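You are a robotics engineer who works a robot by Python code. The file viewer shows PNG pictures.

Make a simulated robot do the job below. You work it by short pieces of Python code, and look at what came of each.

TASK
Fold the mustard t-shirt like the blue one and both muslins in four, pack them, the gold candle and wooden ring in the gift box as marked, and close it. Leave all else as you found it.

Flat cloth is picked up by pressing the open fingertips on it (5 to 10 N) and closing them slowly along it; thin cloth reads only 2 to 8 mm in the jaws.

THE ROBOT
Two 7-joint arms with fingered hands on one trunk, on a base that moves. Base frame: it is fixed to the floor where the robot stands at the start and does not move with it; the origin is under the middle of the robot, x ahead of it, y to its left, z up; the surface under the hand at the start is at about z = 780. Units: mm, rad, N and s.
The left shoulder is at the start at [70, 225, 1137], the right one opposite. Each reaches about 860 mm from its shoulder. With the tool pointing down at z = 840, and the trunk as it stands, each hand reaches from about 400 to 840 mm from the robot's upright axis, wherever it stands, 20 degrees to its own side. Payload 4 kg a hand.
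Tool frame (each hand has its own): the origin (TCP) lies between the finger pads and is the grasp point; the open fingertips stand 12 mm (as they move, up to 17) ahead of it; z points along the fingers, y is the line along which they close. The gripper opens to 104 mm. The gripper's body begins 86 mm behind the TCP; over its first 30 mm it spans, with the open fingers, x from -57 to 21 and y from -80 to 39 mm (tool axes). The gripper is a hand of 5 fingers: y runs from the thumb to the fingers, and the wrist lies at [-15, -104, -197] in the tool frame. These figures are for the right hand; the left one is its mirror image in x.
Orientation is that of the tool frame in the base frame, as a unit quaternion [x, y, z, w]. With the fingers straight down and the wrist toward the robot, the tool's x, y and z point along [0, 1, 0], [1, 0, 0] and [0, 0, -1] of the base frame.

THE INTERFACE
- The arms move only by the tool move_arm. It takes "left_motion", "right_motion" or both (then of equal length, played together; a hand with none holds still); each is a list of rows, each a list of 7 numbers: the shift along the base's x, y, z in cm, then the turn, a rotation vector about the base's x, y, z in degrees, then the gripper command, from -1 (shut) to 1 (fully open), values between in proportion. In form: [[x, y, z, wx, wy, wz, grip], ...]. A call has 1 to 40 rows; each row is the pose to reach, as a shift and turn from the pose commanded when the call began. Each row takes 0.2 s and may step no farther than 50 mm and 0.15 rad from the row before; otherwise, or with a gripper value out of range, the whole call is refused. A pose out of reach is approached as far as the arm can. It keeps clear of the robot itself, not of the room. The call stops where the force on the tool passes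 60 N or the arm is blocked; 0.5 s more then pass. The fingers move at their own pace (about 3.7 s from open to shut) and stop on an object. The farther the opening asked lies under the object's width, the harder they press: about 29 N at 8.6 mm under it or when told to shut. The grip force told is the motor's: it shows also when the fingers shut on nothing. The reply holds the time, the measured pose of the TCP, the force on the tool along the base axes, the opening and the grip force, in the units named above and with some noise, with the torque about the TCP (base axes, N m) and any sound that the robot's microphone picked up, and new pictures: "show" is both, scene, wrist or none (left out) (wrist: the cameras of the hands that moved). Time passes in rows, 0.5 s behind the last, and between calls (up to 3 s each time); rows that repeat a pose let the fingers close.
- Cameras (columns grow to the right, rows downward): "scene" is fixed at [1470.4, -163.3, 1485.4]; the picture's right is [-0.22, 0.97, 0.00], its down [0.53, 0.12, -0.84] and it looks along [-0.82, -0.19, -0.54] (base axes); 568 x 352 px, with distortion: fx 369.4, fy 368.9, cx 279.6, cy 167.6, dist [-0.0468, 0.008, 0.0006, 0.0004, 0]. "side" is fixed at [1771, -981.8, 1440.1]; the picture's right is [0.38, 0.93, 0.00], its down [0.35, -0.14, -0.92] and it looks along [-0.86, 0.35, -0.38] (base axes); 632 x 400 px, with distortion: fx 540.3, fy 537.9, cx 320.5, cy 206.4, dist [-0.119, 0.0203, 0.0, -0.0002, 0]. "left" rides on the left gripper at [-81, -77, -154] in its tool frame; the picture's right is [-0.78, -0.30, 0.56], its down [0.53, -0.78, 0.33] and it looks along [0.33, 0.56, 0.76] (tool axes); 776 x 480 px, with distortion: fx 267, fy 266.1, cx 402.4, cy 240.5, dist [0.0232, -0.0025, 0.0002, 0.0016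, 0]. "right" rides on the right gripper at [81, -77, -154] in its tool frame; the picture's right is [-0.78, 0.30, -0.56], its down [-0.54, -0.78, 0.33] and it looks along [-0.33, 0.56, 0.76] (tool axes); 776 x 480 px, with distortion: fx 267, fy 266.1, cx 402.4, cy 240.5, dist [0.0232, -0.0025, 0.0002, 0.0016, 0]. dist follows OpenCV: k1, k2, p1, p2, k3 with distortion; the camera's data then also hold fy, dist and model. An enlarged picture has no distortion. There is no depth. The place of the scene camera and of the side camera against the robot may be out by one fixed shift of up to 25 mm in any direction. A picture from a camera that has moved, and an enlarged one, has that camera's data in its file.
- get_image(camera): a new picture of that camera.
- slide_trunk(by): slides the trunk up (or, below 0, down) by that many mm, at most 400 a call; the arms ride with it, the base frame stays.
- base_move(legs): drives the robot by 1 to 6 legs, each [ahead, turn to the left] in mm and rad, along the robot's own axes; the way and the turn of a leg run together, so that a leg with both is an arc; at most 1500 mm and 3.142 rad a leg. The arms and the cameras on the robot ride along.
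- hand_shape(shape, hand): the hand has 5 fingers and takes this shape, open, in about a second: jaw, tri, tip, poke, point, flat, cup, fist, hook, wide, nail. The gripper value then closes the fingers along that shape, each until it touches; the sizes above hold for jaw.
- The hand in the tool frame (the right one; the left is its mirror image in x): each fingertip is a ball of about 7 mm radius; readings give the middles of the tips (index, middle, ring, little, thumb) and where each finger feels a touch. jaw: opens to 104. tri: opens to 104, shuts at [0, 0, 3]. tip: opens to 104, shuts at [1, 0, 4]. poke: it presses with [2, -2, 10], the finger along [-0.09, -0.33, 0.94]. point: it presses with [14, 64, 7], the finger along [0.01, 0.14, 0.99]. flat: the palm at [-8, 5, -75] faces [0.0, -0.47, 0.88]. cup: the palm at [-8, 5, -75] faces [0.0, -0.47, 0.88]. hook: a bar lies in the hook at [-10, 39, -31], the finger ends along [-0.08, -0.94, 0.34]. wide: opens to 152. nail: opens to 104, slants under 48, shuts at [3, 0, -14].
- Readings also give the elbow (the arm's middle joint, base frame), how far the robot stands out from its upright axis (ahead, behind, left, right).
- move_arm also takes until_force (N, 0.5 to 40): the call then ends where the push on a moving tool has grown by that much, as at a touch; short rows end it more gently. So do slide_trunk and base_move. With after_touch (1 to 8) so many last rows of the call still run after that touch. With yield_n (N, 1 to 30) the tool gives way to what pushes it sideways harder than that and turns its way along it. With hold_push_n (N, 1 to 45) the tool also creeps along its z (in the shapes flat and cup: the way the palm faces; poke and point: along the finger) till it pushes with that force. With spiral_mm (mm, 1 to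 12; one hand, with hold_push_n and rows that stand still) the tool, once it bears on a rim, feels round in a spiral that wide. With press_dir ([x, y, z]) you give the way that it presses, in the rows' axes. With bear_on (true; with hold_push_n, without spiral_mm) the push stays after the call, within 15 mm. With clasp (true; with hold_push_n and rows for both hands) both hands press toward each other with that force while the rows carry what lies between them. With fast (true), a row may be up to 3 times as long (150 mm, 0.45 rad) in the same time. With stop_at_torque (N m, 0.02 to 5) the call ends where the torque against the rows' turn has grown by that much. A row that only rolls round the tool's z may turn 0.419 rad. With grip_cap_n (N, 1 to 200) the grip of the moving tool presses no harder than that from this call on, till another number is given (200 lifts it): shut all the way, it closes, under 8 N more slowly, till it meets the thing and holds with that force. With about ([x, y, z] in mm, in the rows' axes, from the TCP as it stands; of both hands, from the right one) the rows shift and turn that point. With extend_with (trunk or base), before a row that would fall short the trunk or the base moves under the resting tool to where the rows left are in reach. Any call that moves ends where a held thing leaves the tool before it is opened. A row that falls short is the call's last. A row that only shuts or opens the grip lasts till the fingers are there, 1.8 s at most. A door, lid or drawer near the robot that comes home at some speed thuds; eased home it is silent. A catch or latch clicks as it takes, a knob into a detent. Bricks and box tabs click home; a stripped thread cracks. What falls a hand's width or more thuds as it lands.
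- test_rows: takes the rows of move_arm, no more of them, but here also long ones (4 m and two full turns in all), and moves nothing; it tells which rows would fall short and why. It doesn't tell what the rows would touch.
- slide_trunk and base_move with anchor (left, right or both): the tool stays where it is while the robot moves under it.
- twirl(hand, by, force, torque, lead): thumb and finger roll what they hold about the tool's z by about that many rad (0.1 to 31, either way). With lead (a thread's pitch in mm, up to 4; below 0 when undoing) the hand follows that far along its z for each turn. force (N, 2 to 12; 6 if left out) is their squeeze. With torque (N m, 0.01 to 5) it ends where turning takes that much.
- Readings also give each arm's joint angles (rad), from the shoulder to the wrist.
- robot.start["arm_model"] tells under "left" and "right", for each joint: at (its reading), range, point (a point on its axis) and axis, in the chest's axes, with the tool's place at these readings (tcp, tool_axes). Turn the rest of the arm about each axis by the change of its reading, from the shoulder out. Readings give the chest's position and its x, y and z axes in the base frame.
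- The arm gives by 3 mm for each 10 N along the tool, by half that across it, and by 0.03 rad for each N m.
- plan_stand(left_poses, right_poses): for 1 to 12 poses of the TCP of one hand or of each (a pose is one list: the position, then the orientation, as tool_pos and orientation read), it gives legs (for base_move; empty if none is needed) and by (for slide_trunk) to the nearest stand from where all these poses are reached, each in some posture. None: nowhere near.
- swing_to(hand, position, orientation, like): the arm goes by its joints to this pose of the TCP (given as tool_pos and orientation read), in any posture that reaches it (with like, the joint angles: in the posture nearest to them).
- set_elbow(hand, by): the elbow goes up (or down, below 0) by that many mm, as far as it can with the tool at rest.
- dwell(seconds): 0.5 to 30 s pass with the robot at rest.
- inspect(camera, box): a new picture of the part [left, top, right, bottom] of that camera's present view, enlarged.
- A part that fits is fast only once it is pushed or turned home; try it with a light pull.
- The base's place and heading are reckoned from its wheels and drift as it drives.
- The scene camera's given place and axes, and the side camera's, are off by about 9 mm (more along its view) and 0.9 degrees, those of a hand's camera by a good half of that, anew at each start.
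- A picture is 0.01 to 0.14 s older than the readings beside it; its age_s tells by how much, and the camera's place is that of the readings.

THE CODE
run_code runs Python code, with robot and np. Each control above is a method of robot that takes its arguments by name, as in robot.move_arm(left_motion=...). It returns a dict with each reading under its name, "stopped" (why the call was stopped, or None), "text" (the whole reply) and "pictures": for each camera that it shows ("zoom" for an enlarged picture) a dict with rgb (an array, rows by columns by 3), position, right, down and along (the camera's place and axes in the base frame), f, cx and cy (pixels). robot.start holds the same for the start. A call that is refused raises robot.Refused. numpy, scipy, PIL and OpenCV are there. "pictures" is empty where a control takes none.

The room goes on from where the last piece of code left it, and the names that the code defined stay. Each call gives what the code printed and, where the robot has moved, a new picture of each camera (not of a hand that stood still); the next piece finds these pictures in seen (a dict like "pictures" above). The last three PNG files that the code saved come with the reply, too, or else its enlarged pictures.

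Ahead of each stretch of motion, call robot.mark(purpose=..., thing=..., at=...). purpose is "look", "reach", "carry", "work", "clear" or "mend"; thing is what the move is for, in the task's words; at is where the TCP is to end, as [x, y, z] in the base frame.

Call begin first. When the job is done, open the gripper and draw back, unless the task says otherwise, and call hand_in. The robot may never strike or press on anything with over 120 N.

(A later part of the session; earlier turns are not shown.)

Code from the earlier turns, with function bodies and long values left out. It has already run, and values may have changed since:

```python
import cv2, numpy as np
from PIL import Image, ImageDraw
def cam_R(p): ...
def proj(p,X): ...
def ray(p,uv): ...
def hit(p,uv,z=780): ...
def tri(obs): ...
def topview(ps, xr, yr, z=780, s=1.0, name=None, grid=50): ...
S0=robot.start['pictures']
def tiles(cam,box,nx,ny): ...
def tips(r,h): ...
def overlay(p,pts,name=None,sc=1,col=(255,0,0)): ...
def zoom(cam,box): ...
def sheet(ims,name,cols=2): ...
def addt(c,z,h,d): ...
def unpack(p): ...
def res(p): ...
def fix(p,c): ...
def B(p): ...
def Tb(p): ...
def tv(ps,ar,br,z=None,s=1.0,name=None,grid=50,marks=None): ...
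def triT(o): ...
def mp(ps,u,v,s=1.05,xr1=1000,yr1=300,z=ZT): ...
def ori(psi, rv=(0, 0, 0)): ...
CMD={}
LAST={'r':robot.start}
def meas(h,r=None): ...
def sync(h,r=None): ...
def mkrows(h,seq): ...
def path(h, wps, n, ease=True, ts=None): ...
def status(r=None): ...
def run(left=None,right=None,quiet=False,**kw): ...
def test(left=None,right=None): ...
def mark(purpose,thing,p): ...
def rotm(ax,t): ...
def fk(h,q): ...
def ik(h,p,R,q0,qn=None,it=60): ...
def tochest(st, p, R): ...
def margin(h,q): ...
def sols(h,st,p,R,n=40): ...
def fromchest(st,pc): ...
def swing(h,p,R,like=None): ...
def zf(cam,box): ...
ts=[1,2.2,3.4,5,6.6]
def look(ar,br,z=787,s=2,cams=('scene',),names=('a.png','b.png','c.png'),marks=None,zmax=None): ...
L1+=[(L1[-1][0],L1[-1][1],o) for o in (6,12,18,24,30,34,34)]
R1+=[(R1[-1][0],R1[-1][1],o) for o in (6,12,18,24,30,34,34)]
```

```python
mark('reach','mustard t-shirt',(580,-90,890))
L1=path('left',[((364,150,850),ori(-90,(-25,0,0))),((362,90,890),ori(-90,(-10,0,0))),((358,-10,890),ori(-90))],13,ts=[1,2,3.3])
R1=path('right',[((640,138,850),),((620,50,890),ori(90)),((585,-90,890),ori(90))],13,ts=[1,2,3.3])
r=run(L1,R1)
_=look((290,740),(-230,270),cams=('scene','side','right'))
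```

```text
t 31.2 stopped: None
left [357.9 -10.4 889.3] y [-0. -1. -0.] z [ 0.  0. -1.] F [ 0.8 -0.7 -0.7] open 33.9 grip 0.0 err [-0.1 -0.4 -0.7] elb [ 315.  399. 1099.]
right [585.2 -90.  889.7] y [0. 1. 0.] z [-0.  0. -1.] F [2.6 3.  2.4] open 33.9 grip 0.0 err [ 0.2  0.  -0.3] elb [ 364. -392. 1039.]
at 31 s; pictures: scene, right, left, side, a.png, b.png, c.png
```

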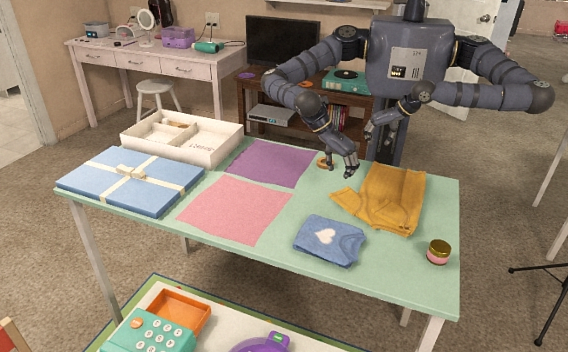

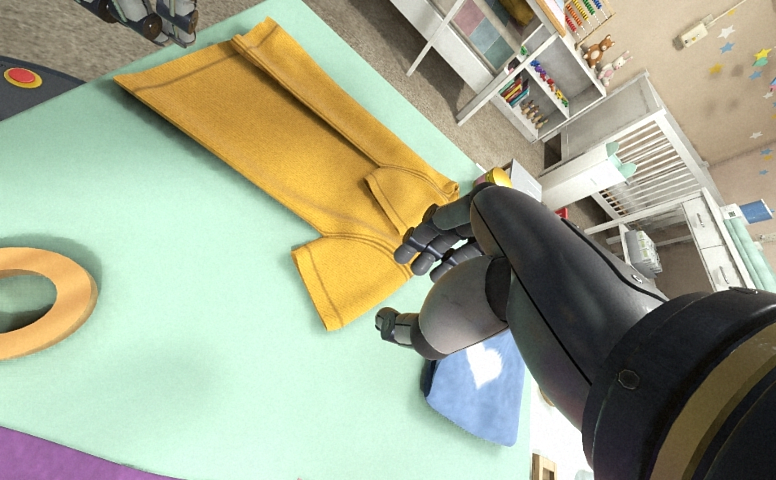

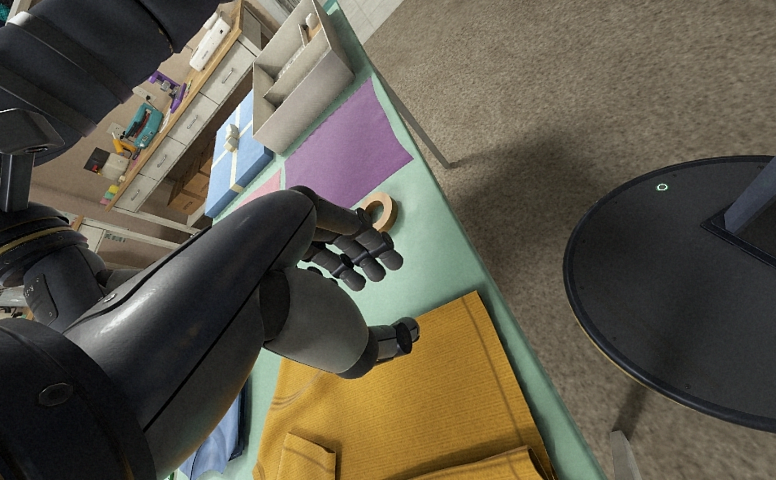

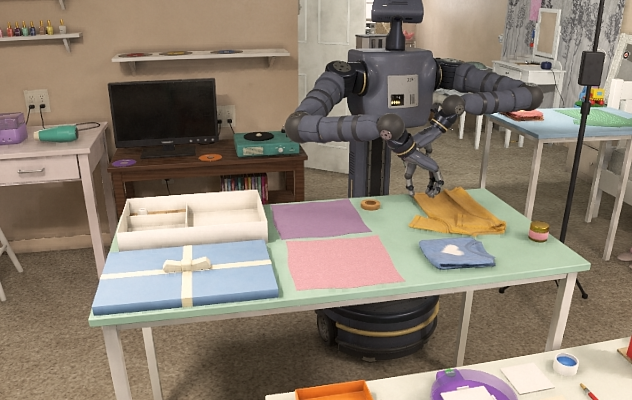

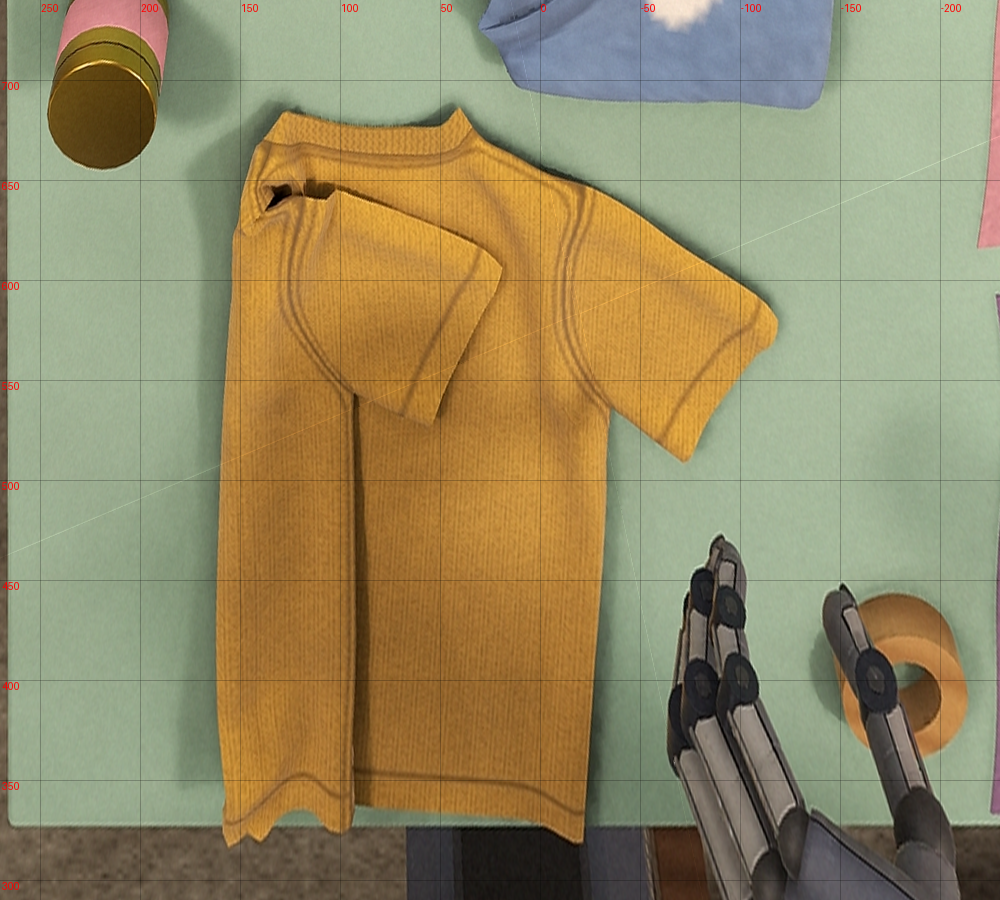

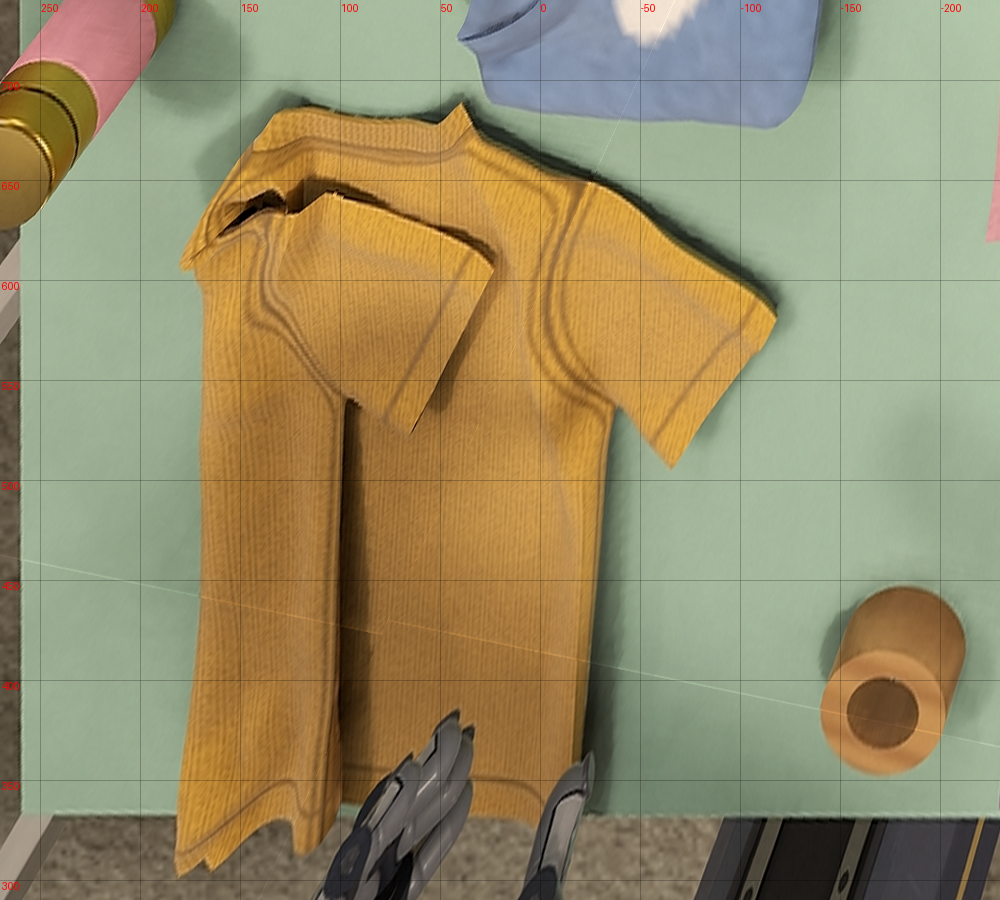

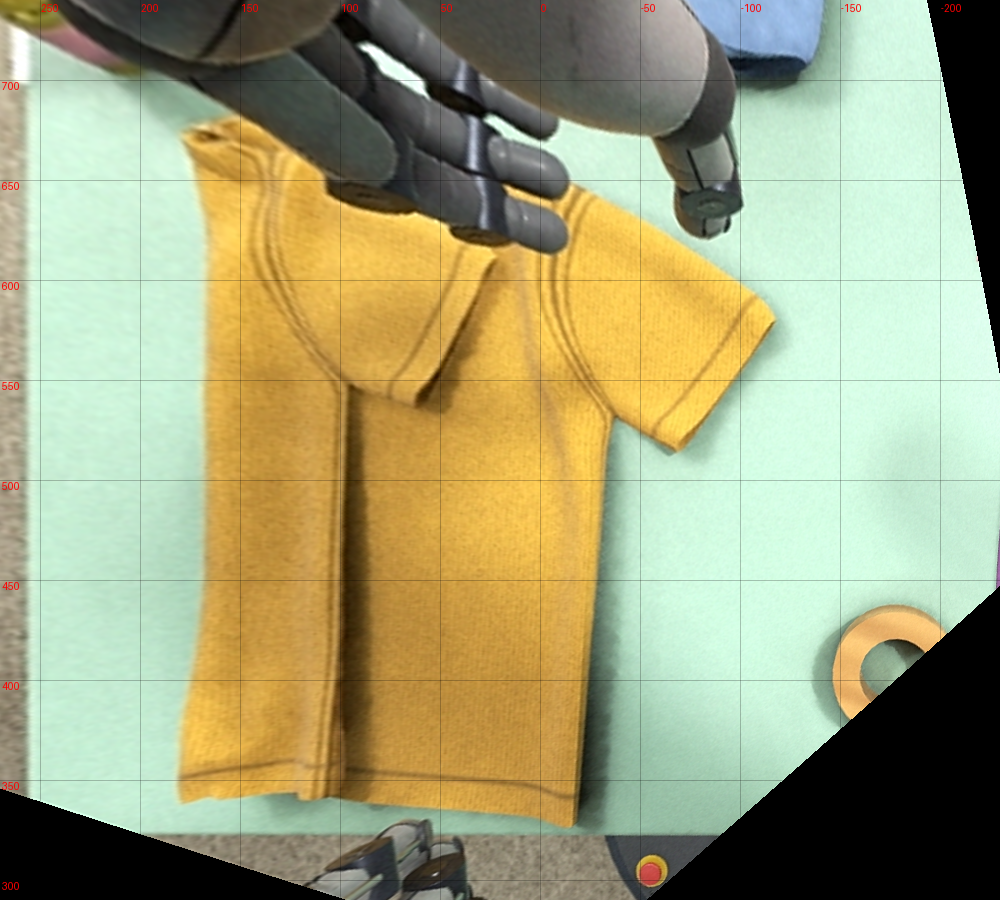

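```python
za=zf('left',[400,270,560,370]);zb=zf('right',[100,10,300,134]);zc=zf('scene',[350,150,440,205]);zd=zf('side',[400,175,510,243])
sheet([Image.fromarray(z['rgb']) for z in(za,zb,zc,zd)],'a.png')
```

```text
at 31 s; pictures: a.png
```

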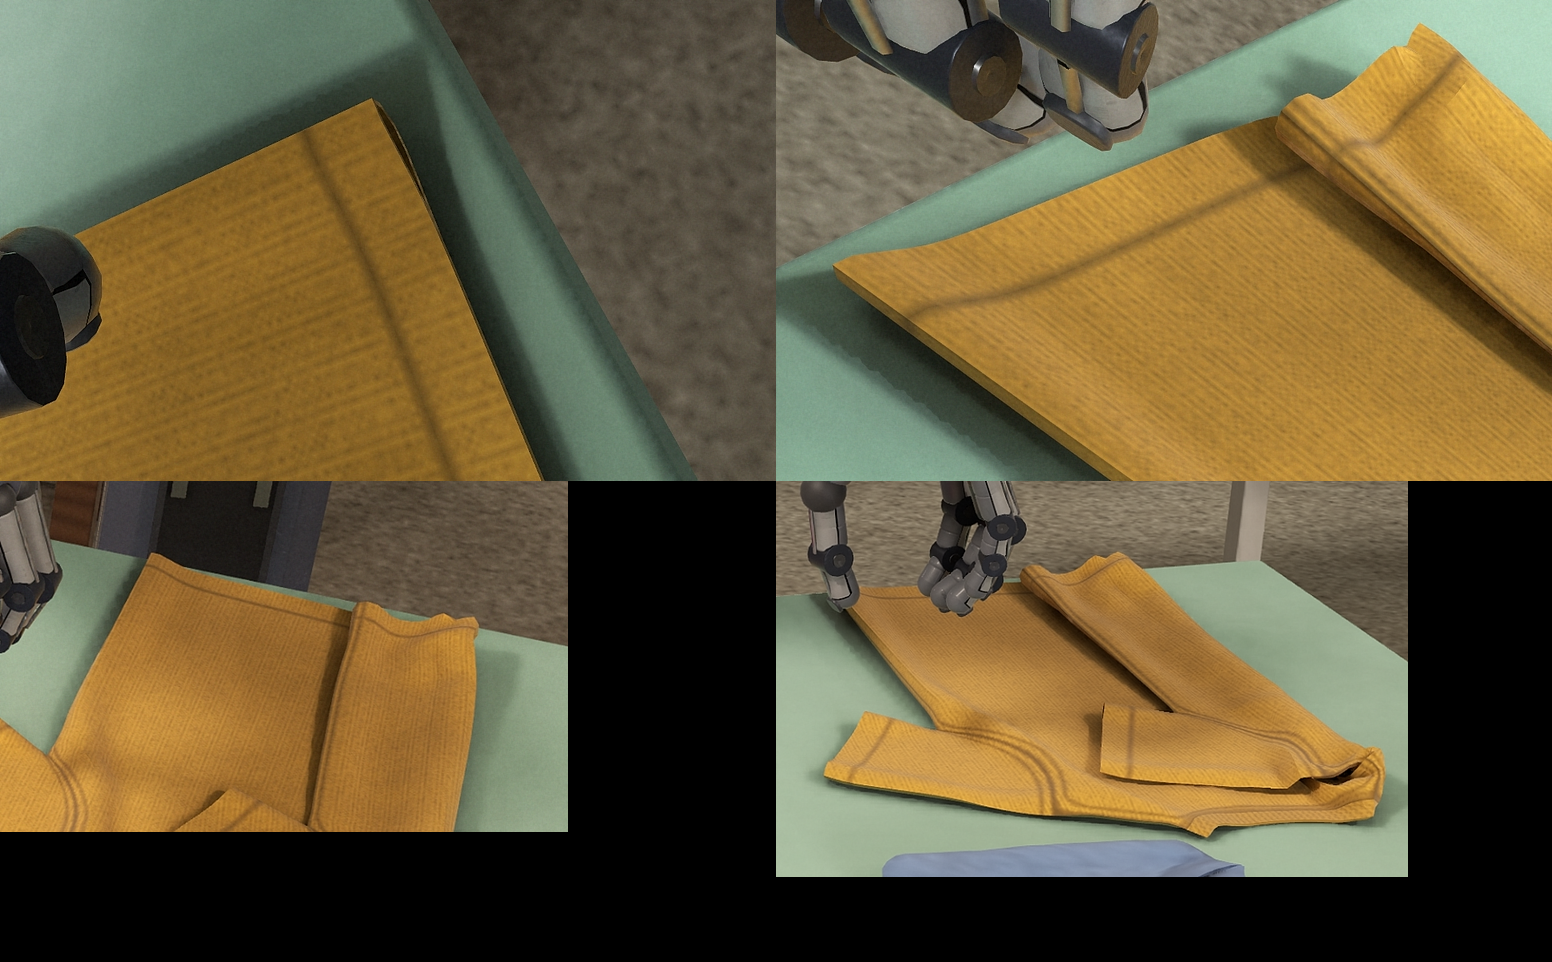

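```python
print('hem corner',triT([(za,(373,99)),(zb,(834-776,265)),(zc,(151,553-481))]))
print('fold top hem',triT([(zb,(1421-776,24)),(zc,(476,620-481)),(zd,(1120-776,552-481))]))
print('flap edge hem',triT([(zb,(1305-776,96)),(zc,(362,602-481)),(zd,(1032-776,565-481))]))
sc=fix(S0['scene'],'scene');si=fix(S0['side'],'side');rc=_[2][0]
def mo(p,u,v,a1=740,b1=270,s=2,z=787): return (p,proj(p,B([a1-v/s,b1-u/s,z]))[0])
for k,(a,b,c) in dict(armpit=((610,408),(614,404),(611,414)),cuffLo=((686,462),(672,469),(680,450)),cuffHi=((778,318),(777,316),(775,321)),sl1tip=((503,267),(494,265),(496,260)),sl1lo=((433,425),(412,433),(417,405)),arm1=((354,395),(347,399),(348,384))).items():
    print(k,triT([mo(sc,*a),mo(si,*b),mo(rc,*c)]))
print('knob',triT([mo(sc,240,232),mo(si,183,265),mo(rc,186,133)]))
```

```text
hem corner (array([329.5, -18.9, 791.9]), [array([-4.6, -2.3]), array([-6.7, -3.2]), array([1.8, 1.7])])
fold top hem (array([350.8, 155.7, 805.3]), [array([ 1.6, -2.5]), array([0.2, 0.1]), array([-1.2,  1. ])])
flap edge hem (array([353.5,  98. , 803.8]), [array([1.4, 5.8]), array([ 2.1, -0.1]), array([-1.4, -1.3])])
armpit (array([533.3, -34.9, 785.1]), [array([0.1, 0. ]), array([-0. , -0.1]), array([-0.1,  0.4])])
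cuffLo (array([515.3, -71.4, 791.5]), [array([0.2, 0. ]), array([-0.3,  0. ]), array([ 0.7, -0.1])])
cuffHi (array([ 580.1, -118.1,  786.3]), [array([0.3, 0.1]), array([-0.1, -0.1]), array([-0. ,  0.9])])
sl1tip (array([609.8,  20.2, 789. ]), [array([0.5, 0.3]), array([-0.5, -0.2]), array([0.3, 0.5])])
sl1lo (array([537.3,  55.1, 793.9]), [array([0.4, 0.1]), array([-0.4, -0.1]), array([0.4, 0.4])])
arm1 (array([547.4,  92.8, 790.3]), [array([-0.1,  0.1]), array([ 0., -0.]), array([-0. , -0.1])])
knob (array([657.2, 146.1, 811.7]), [array([-0.6,  0.4]), array([ 0.1, -0.1]), array([ 0.2, -1.2])])
at 31 s; pictures: none, as the robot has not moved
```

```python
def pinch(targets,shift=None,F=7,n_close=None,approach=None,quiet=False):
    pass
def press(L=None,R=None,F=7,n=7):
    a={}
    for h,use in(('left',L),('right',R)):
        if use: a[h]=[(CMD[h][0].copy(),CMD[h][1],CMD[h][2])]*n
    r=run(**a,hold_push_n=F,quiet=True)
    for h in a:
        p,_=meas(h);CMD[h][0][2]=p[2]
    return r
def shut(L=None,R=None,F=7,n=6,hold=3):
    a={}
    for h,d in(('left',L),('right',R)):
        if d is not None:
            s=path(h,[(CMD[h][0]+np.array(d,float),None,0)],n,ease=False);a[h]=s+[s[-1]]*hold
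    r=run(**a,hold_push_n=F,quiet=True)
    for h in a:
        p,_=meas(h);CMD[h][0][2]=p[2]-3.3
    status(r);return r
mark('reach','mustard t-shirt',(562,-82,793))
L1=path('left',[((350,-8,803),ori(-90,(-2,0,0)),24)],6)
R1=path('right',[((562,-82,803),ori(90,(2,0,0)),28)],6)
run(L1,R1,quiet=True)
press(True,True);status()
z1=zoom('right',[290,200,500,400]);z2=zoom('left',[290,200,500,400])
```

```text
t 34.8 stopped: None
left [349.4  -8.5 793.7] y [-0.   -1.    0.03] z [ 0.   -0.03 -1.  ] F [-0.2  0.9  6. ] open 24.3 grip 0.0 err [-0.6 -0.5  0. ] elb [ 301.  401. 1042.]
right [561.9 -81.4 794.3] y [0.   1.   0.04] z [ 0.    0.04 -1.  ] F [1.  0.1 3.7] open 28.6 grip 0.0 err [-0.1  0.6  0. ] elb [ 341. -396.  995.]
at 35 s; pictures: scene, right, left, side, 105_zoom.png, 106_zoom.png
```

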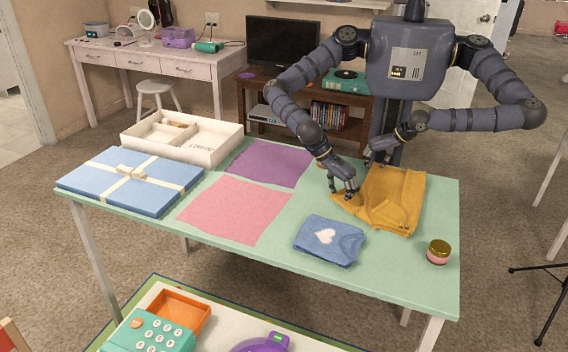

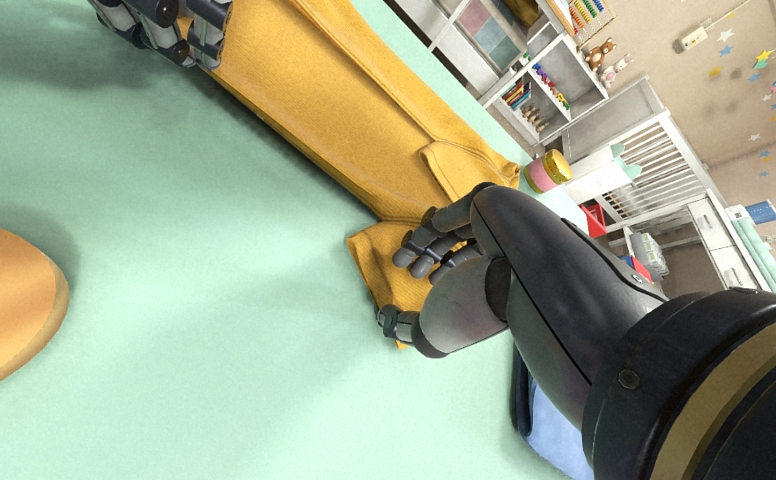

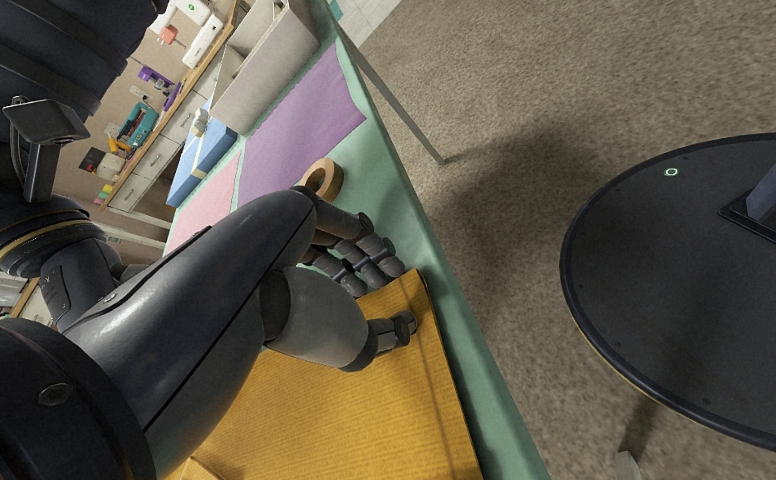

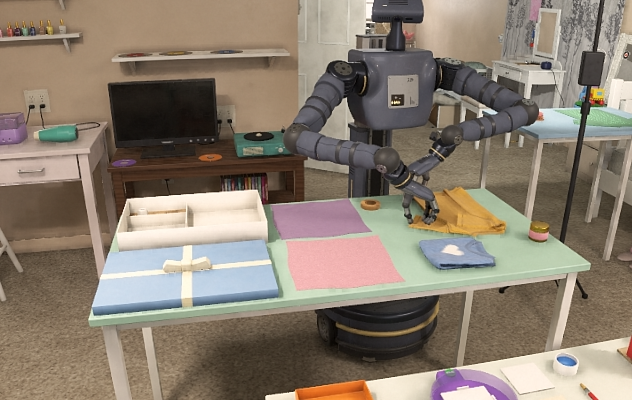

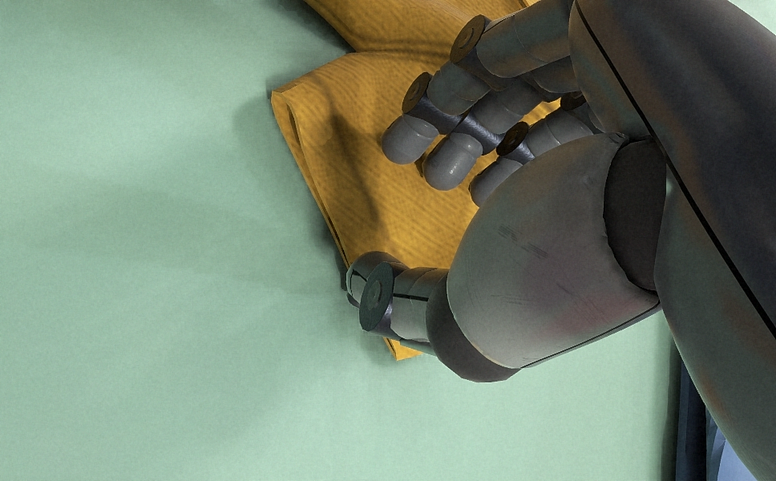

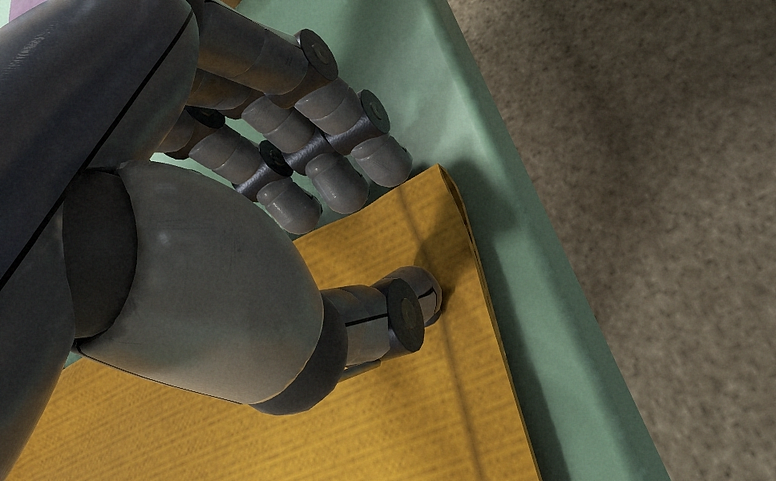

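```python
mark('work','mustard t-shirt',(562,-69,793))
shut(L=(0,11,0),R=(0,13,0),n=6)
print(LAST['r']['left_fingertips'],LAST['r']['right_fingertips'])
z1=zoom('right',[290,200,500,400]);z2=zoom('left',[290,200,500,400])
```

```text
t 37.1 stopped: None
left [3.508e+02 4.000e-01 7.916e+02] y [-0.   -1.    0.04] z [ 0.01 -0.04 -1.  ] F [ 2.4 -1.5  7.3] open 5.1 grip 28.8 err [ 0.8 -2.6  3.3] elb [ 295.  410. 1041.]
right [561.8 -67.7 792.7] y [0.   1.   0.04] z [ 0.    0.04 -1.  ] F [1.4 1.1 5.1] open 3.7 grip 29.0 err [-0.2  1.3  3.3] elb [ 345. -387.  991.]
[[-13.7, 10.4, 4.1], [9.9, 6.6, 1.6], [27.7, 5.0, 0.6], [42.0, 5.9, -11.5], [-4.3, 0.8, -0.6]] [[8.4, 9.0, 4.0], [-11.8, 8.9, 3.7], [-28.6, 5.5, -0.8], [-42.7, 6.0, -12.7], [1.3, 4.2, -1.8]]
at 37 s; pictures: scene, right, left, side, 109_zoom.png, 110_zoom.png
```

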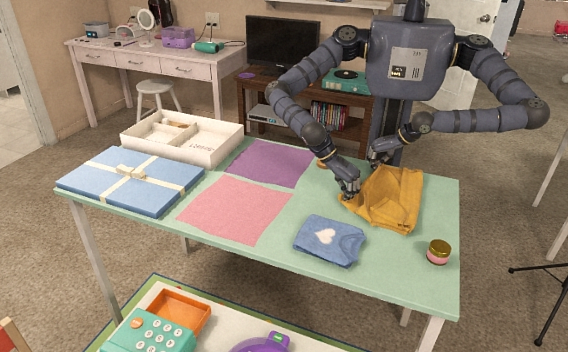

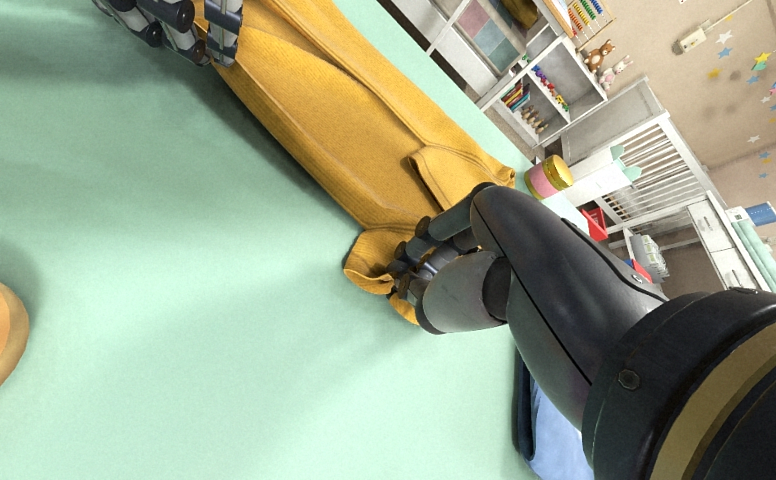

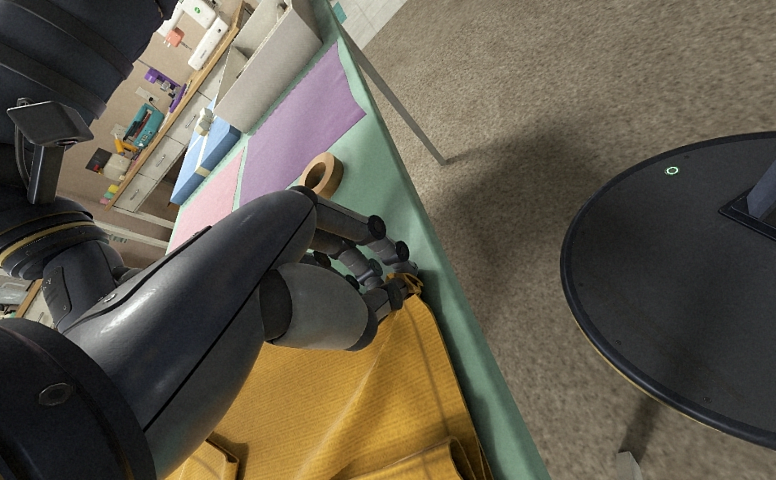

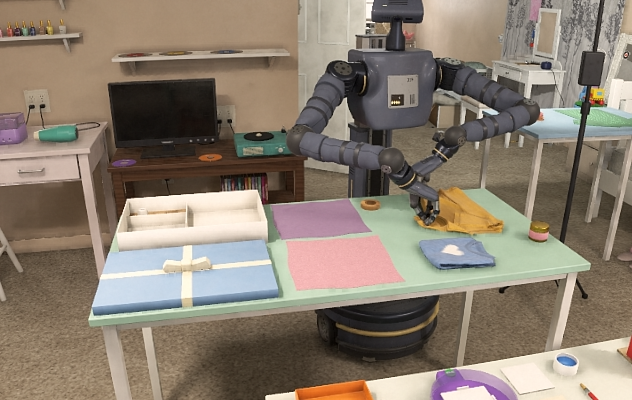

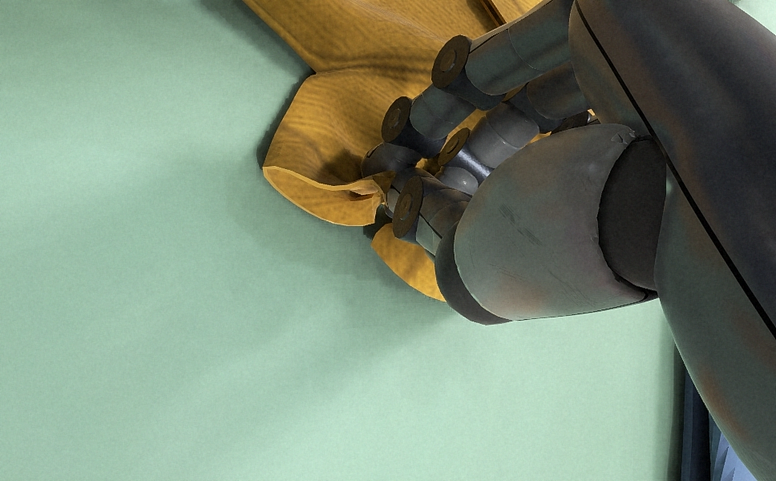

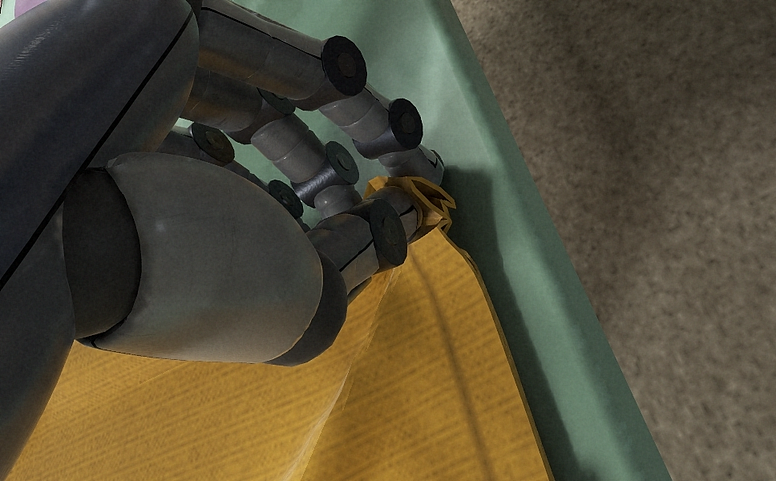

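```python
mark('work','mustard t-shirt',(562,98,820))
ts=[1,2,3,4]
L1=path('left',[((350,6,808),ori(-90,(-3,0,0))),((350,22,824),ori(-90,(-15,0,0))),((351,38,824),ori(-90,(-28,0,0))),((352,50,817),ori(-90,(-38,0,0)))],16,ts=ts)
R1=path('right',[((562,-45,835),ori(90)),((563,12,866),ori(90,(-10,0,0))),((564,65,850),ori(90,(-20,0,0))),((566,98,820),ori(90,(-25,0,0)))],16,ts=ts)
t=robot.test_rows(left_motion=mkrows('left',L1),right_motion=mkrows('right',R1));print(t['text'])
if 'every row is in reach' in t['text']:
    r=run(L1,R1)
    z1=zoom('scene',[320,140,450,250]);z2=zoom('side',[385,150,535,250])
```

```text
every row is in reach
left fingertips at the last pose, as now bent (base frame): [[339.0, -19.0, 819.0], [364.0, -18.0, 818.0], [382.0, -19.0, 818.0], [398.0, -15.0, 829.0], [350.0, -10.0, 818.0]]
right fingertips at the last pose, as now bent (base frame): [[568.0, 10.0, 812.0], [588.0, 6.0, 813.0], [603.0, 2.0, 818.0], [618.0, 5.0, 828.0], [575.0, 7.0, 820.0]]
t 41.3 stopped: None
left [351.9  49.2 815.6] y [-0.   -0.79  0.62] z [ 0.   -0.62 -0.79] F [ 2.   0.1 -0.4] open 1.6 grip 29.4 err [-0.1 -0.8 -1.4] elb [163. 481. 961.]
right [566.5  98.  819.3] y [ 0.    0.91 -0.42] z [ 0.   -0.42 -0.91] F [-0.7  0.8  1.7] open 1.8 grip 28.6 err [ 0.5  0.  -0.7] elb [ 422. -180. 1041.]
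at 41 s; pictures: scene, right, left, side, 114_zoom.png, 115_zoom.png
```

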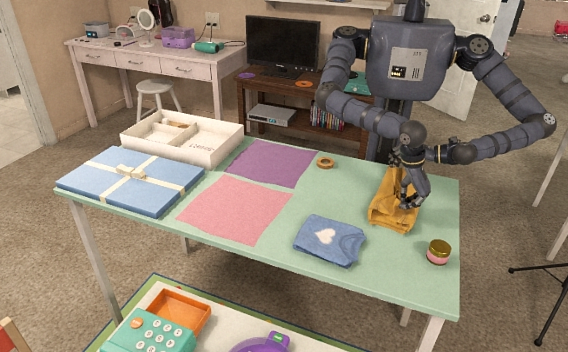

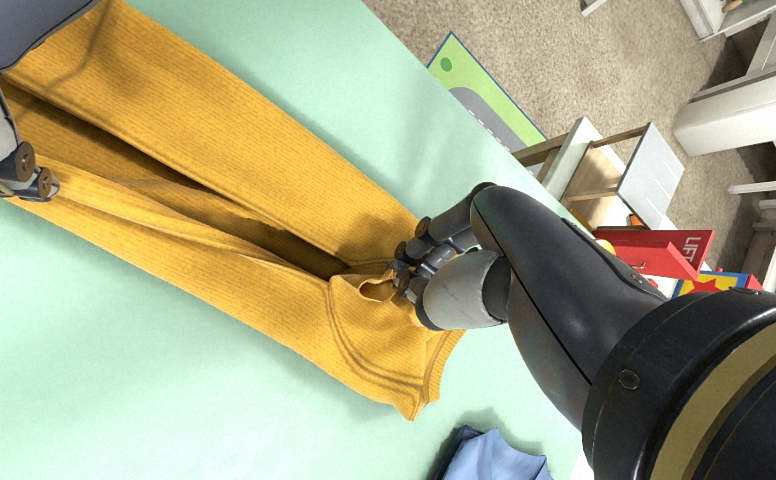

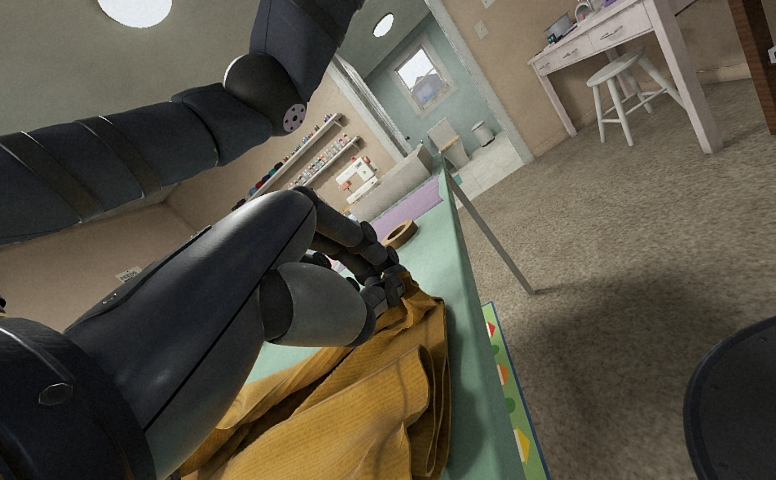

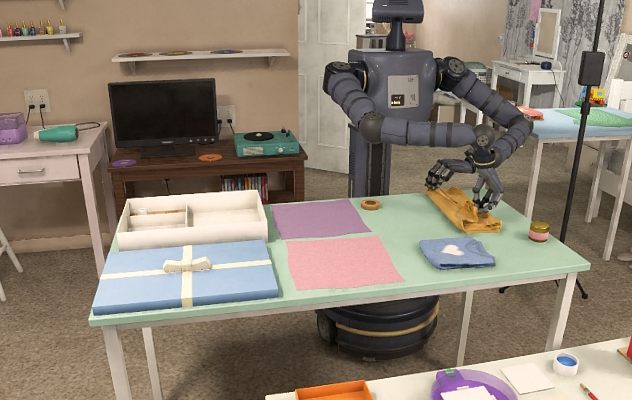

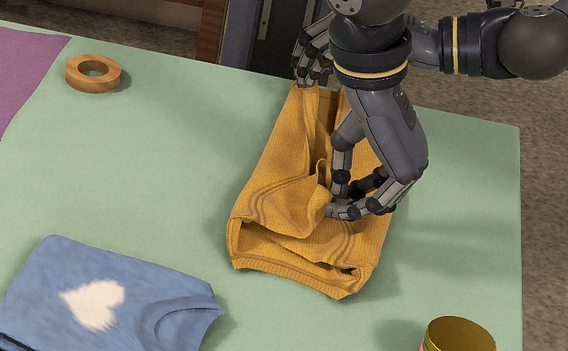

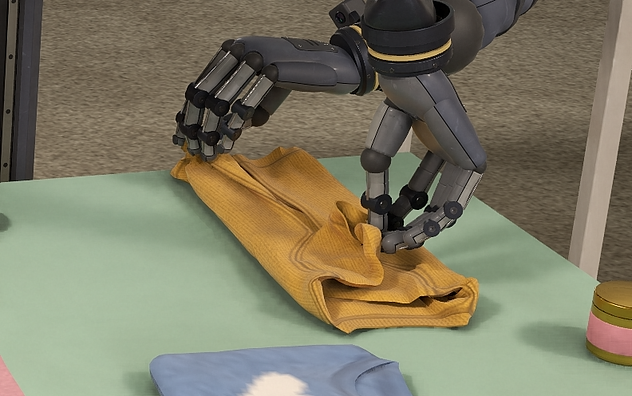

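```python
_=look((290,740),(-80,230),z=795,s=2,cams=('scene','right'),names=('a.png','b.png'))
za=zf('left',[300,230,520,479])
Image.fromarray(za['rgb']).save('c.png')
```

```text
at 42 s; pictures: a.png, b.png, c.png
```

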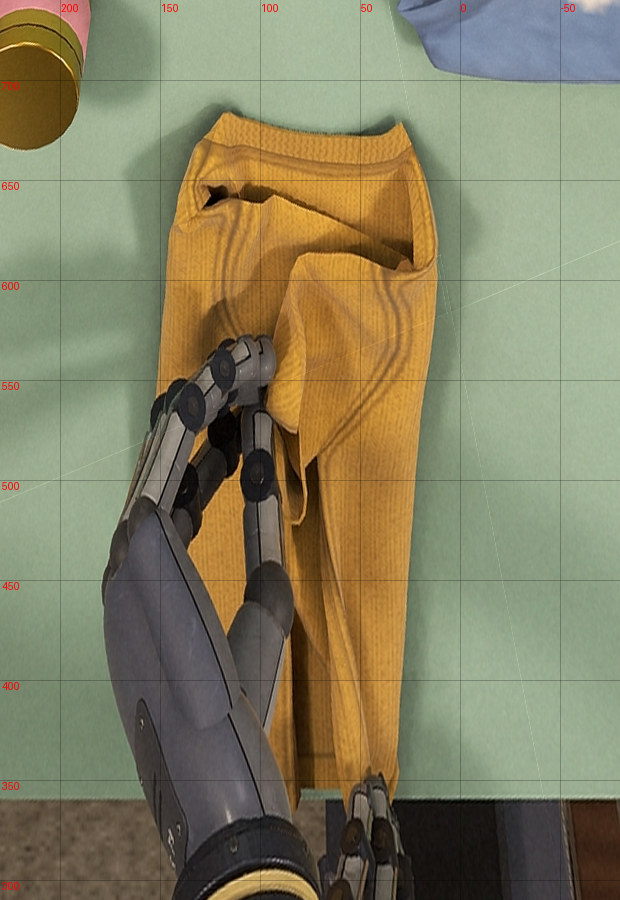

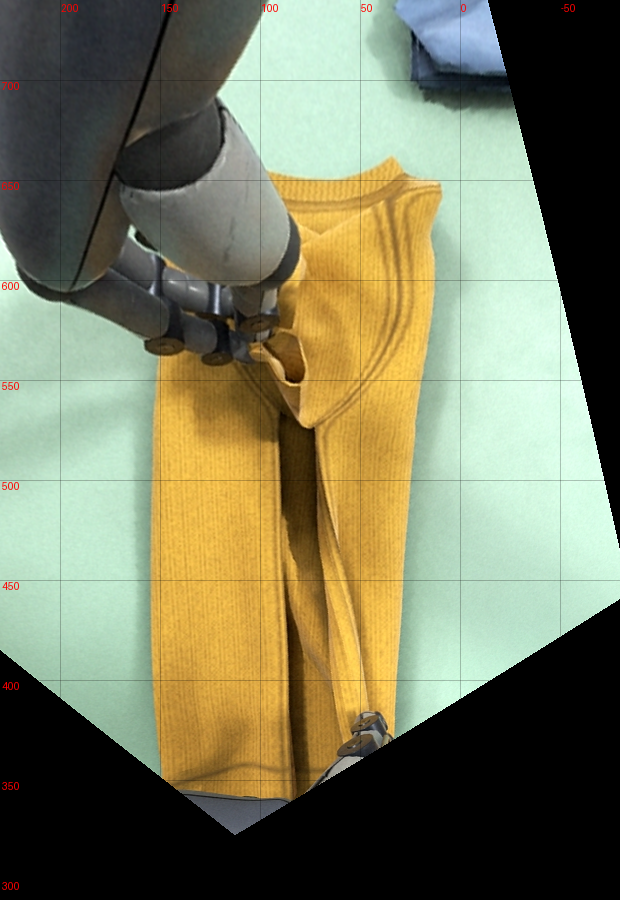

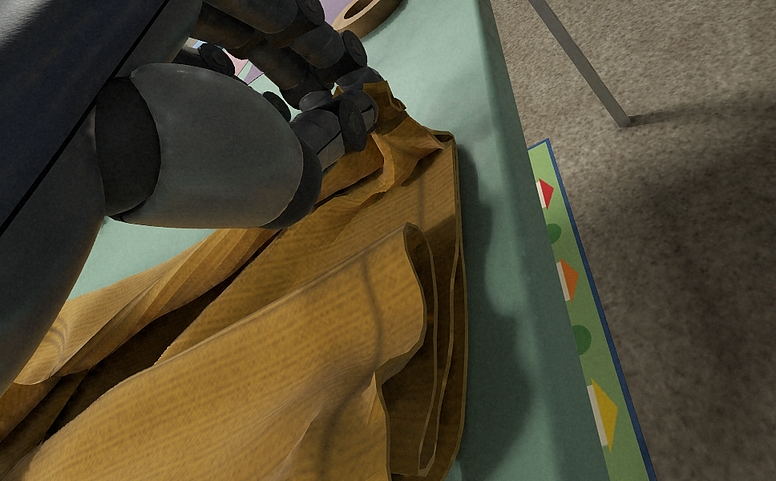

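```python
mark('work','mustard t-shirt',(568,106,814))
L1=path('left',[((352,55,811),ori(-90,(-42,0,0)))],3);R1=path('right',[((570,102,814),)],3)
L1+=path('left',[((352,55,811),ori(-90,(-42,0,0)),0)],1)[-1:]*0
l=L1[-1];q=R1[-1]
L1+=[(l[0]+np.array([0,i*1.5,i*0.6]),l[1],min(6*i,24)) for i in range(1,7)]
R1+=[(q[0]+np.array([0,i*2.5,i*0.4]),q[1],min(6*i,28)) for i in range(1,7)]
r=run(L1,R1)
z1=zoom('scene',[320,140,450,250]);z2=zoom('side',[385,150,535,250]);za=zf('left',[300,230,520,479])
```

```text
t 44.5 stopped: None
left [351.9  63.6 812.8] y [ 0.   -0.74  0.67] z [-0.   -0.67 -0.74] F [ 1.  -1.  -1.1] open 24.3 grip 0.1 err [-0.1 -0.4 -1.8] elb [146. 482. 950.]
right [570.4 118.3 815.8] y [ 0.    0.91 -0.42] z [ 0.   -0.42 -0.91] F [ 1.9  2.5 -0.6] open 25.8 grip 0.0 err [ 0.4  1.3 -0.6] elb [ 419. -155. 1042.]
at 45 s; pictures: scene, right, left, side, 124_zoom.png, 125_zoom.png, 126_zoom.png
```

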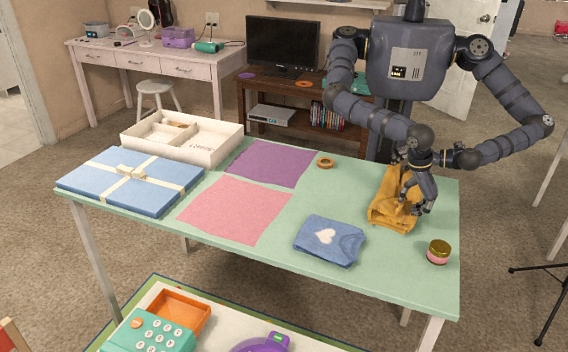

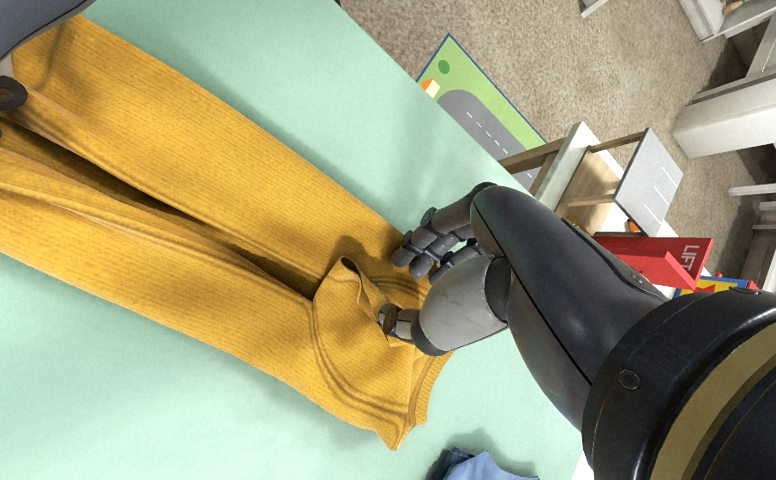

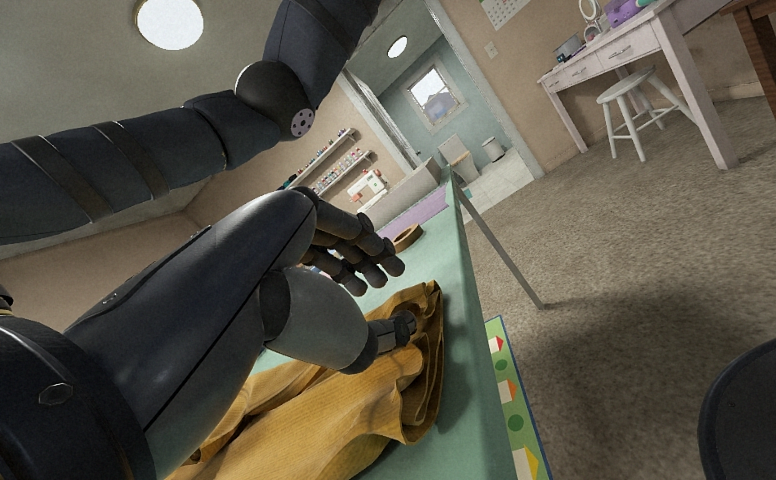

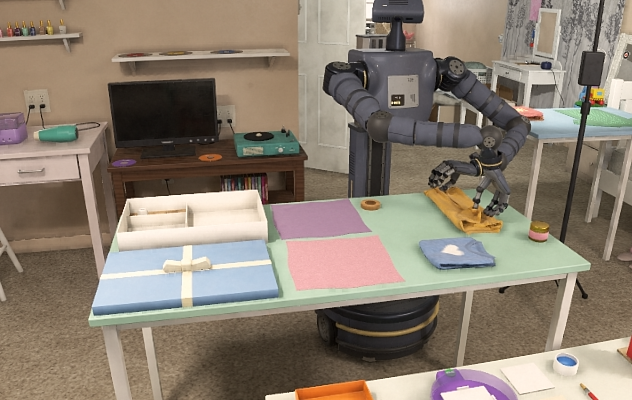

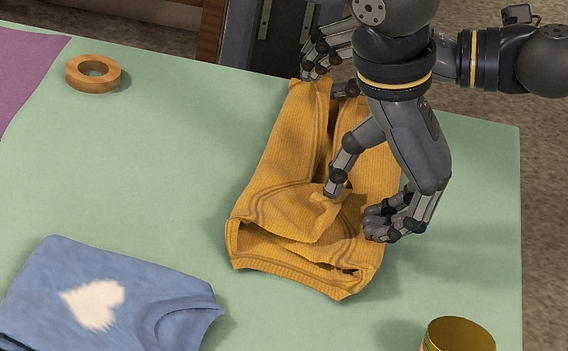

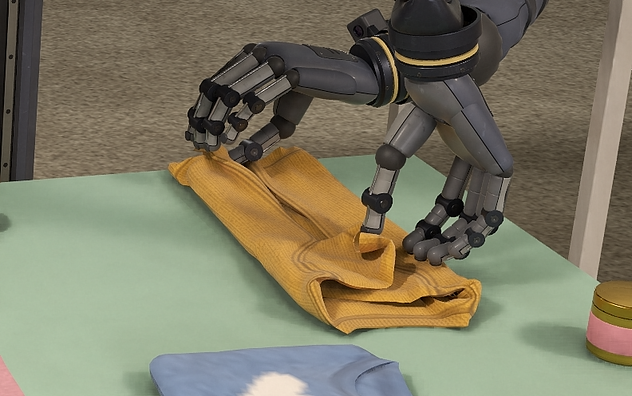

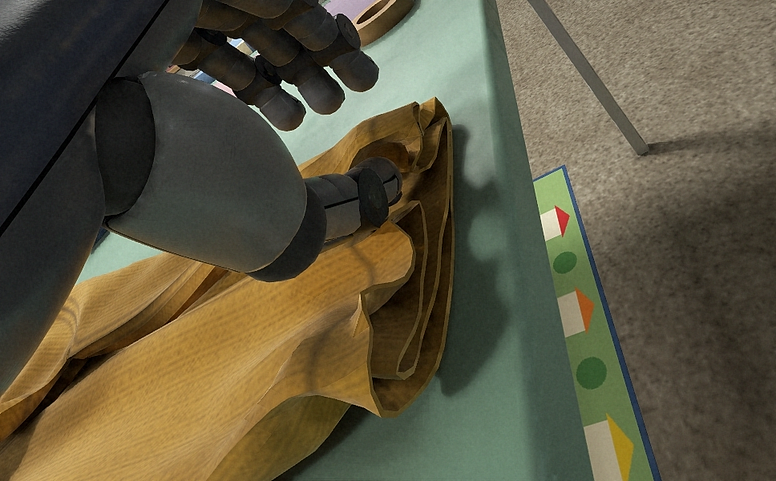

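```python
mark('clear','mustard t-shirt',(560,-120,900))
ts=[1,2,3.2,5]
L1=path('left',[((352,78,824),),((352,95,850),ori(-88,(-30,0,0))),((355,110,885),ori(-70,(-12,0,0))),((360,110,900),ori(-45))],18,ts=ts)
R1=path('right',[((570,140,817),ori(90,(-14,0,0))),((570,150,850),ori(90,(-8,0,0))),((568,80,900),ori(88)),((560,-120,900),ori(75))],18,ts=ts)
t=robot.test_rows(left_motion=mkrows('left',L1),right_motion=mkrows('right',R1));print(t['text'])
if 'every row is in reach' in t['text']:
    r=run(L1,R1)
    _=look((290,740),(-80,230),z=795,s=2,cams=('scene','right'),names=('a.png','b.png'))
    Image.fromarray(zoom('side',[400,175,510,243])['rgb']).save('c.png')
```

```text
every row is in reach
left fingertips at the last pose, as now bent (base frame): [[379.0, 29.0, 895.0], [393.0, 39.0, 895.0], [407.0, 48.0, 899.0], [420.0, 56.0, 911.0], [361.0, 64.0, 896.0]]
right fingertips at the last pose, as now bent (base frame): [[535.0, -190.0, 896.0], [551.0, -197.0, 896.0], [566.0, -204.0, 900.0], [580.0, -208.0, 912.0], [523.0, -231.0, 897.0]]
t 48.7 stopped: None
left [359.6 109.9 898.9] y [ 0.71 -0.7   0.  ] z [ 0. -0. -1.] F [-0.2  0.5 -0.6] open 24.3 grip 0.0 err [-0.4 -0.1 -1.1] elb [ 226.  497. 1091.]
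right [ 560.3 -119.   899.5] y [ 0.26  0.97 -0.  ] z [-0. -0. -1.] F [-0.2  1.3  1. ] open 25.8 grip 0.0 err [ 0.3  1.  -0.5] elb [ 328. -435. 1039.]
at 49 s; pictures: scene, right, left, side, a.png, b.png, c.png
```

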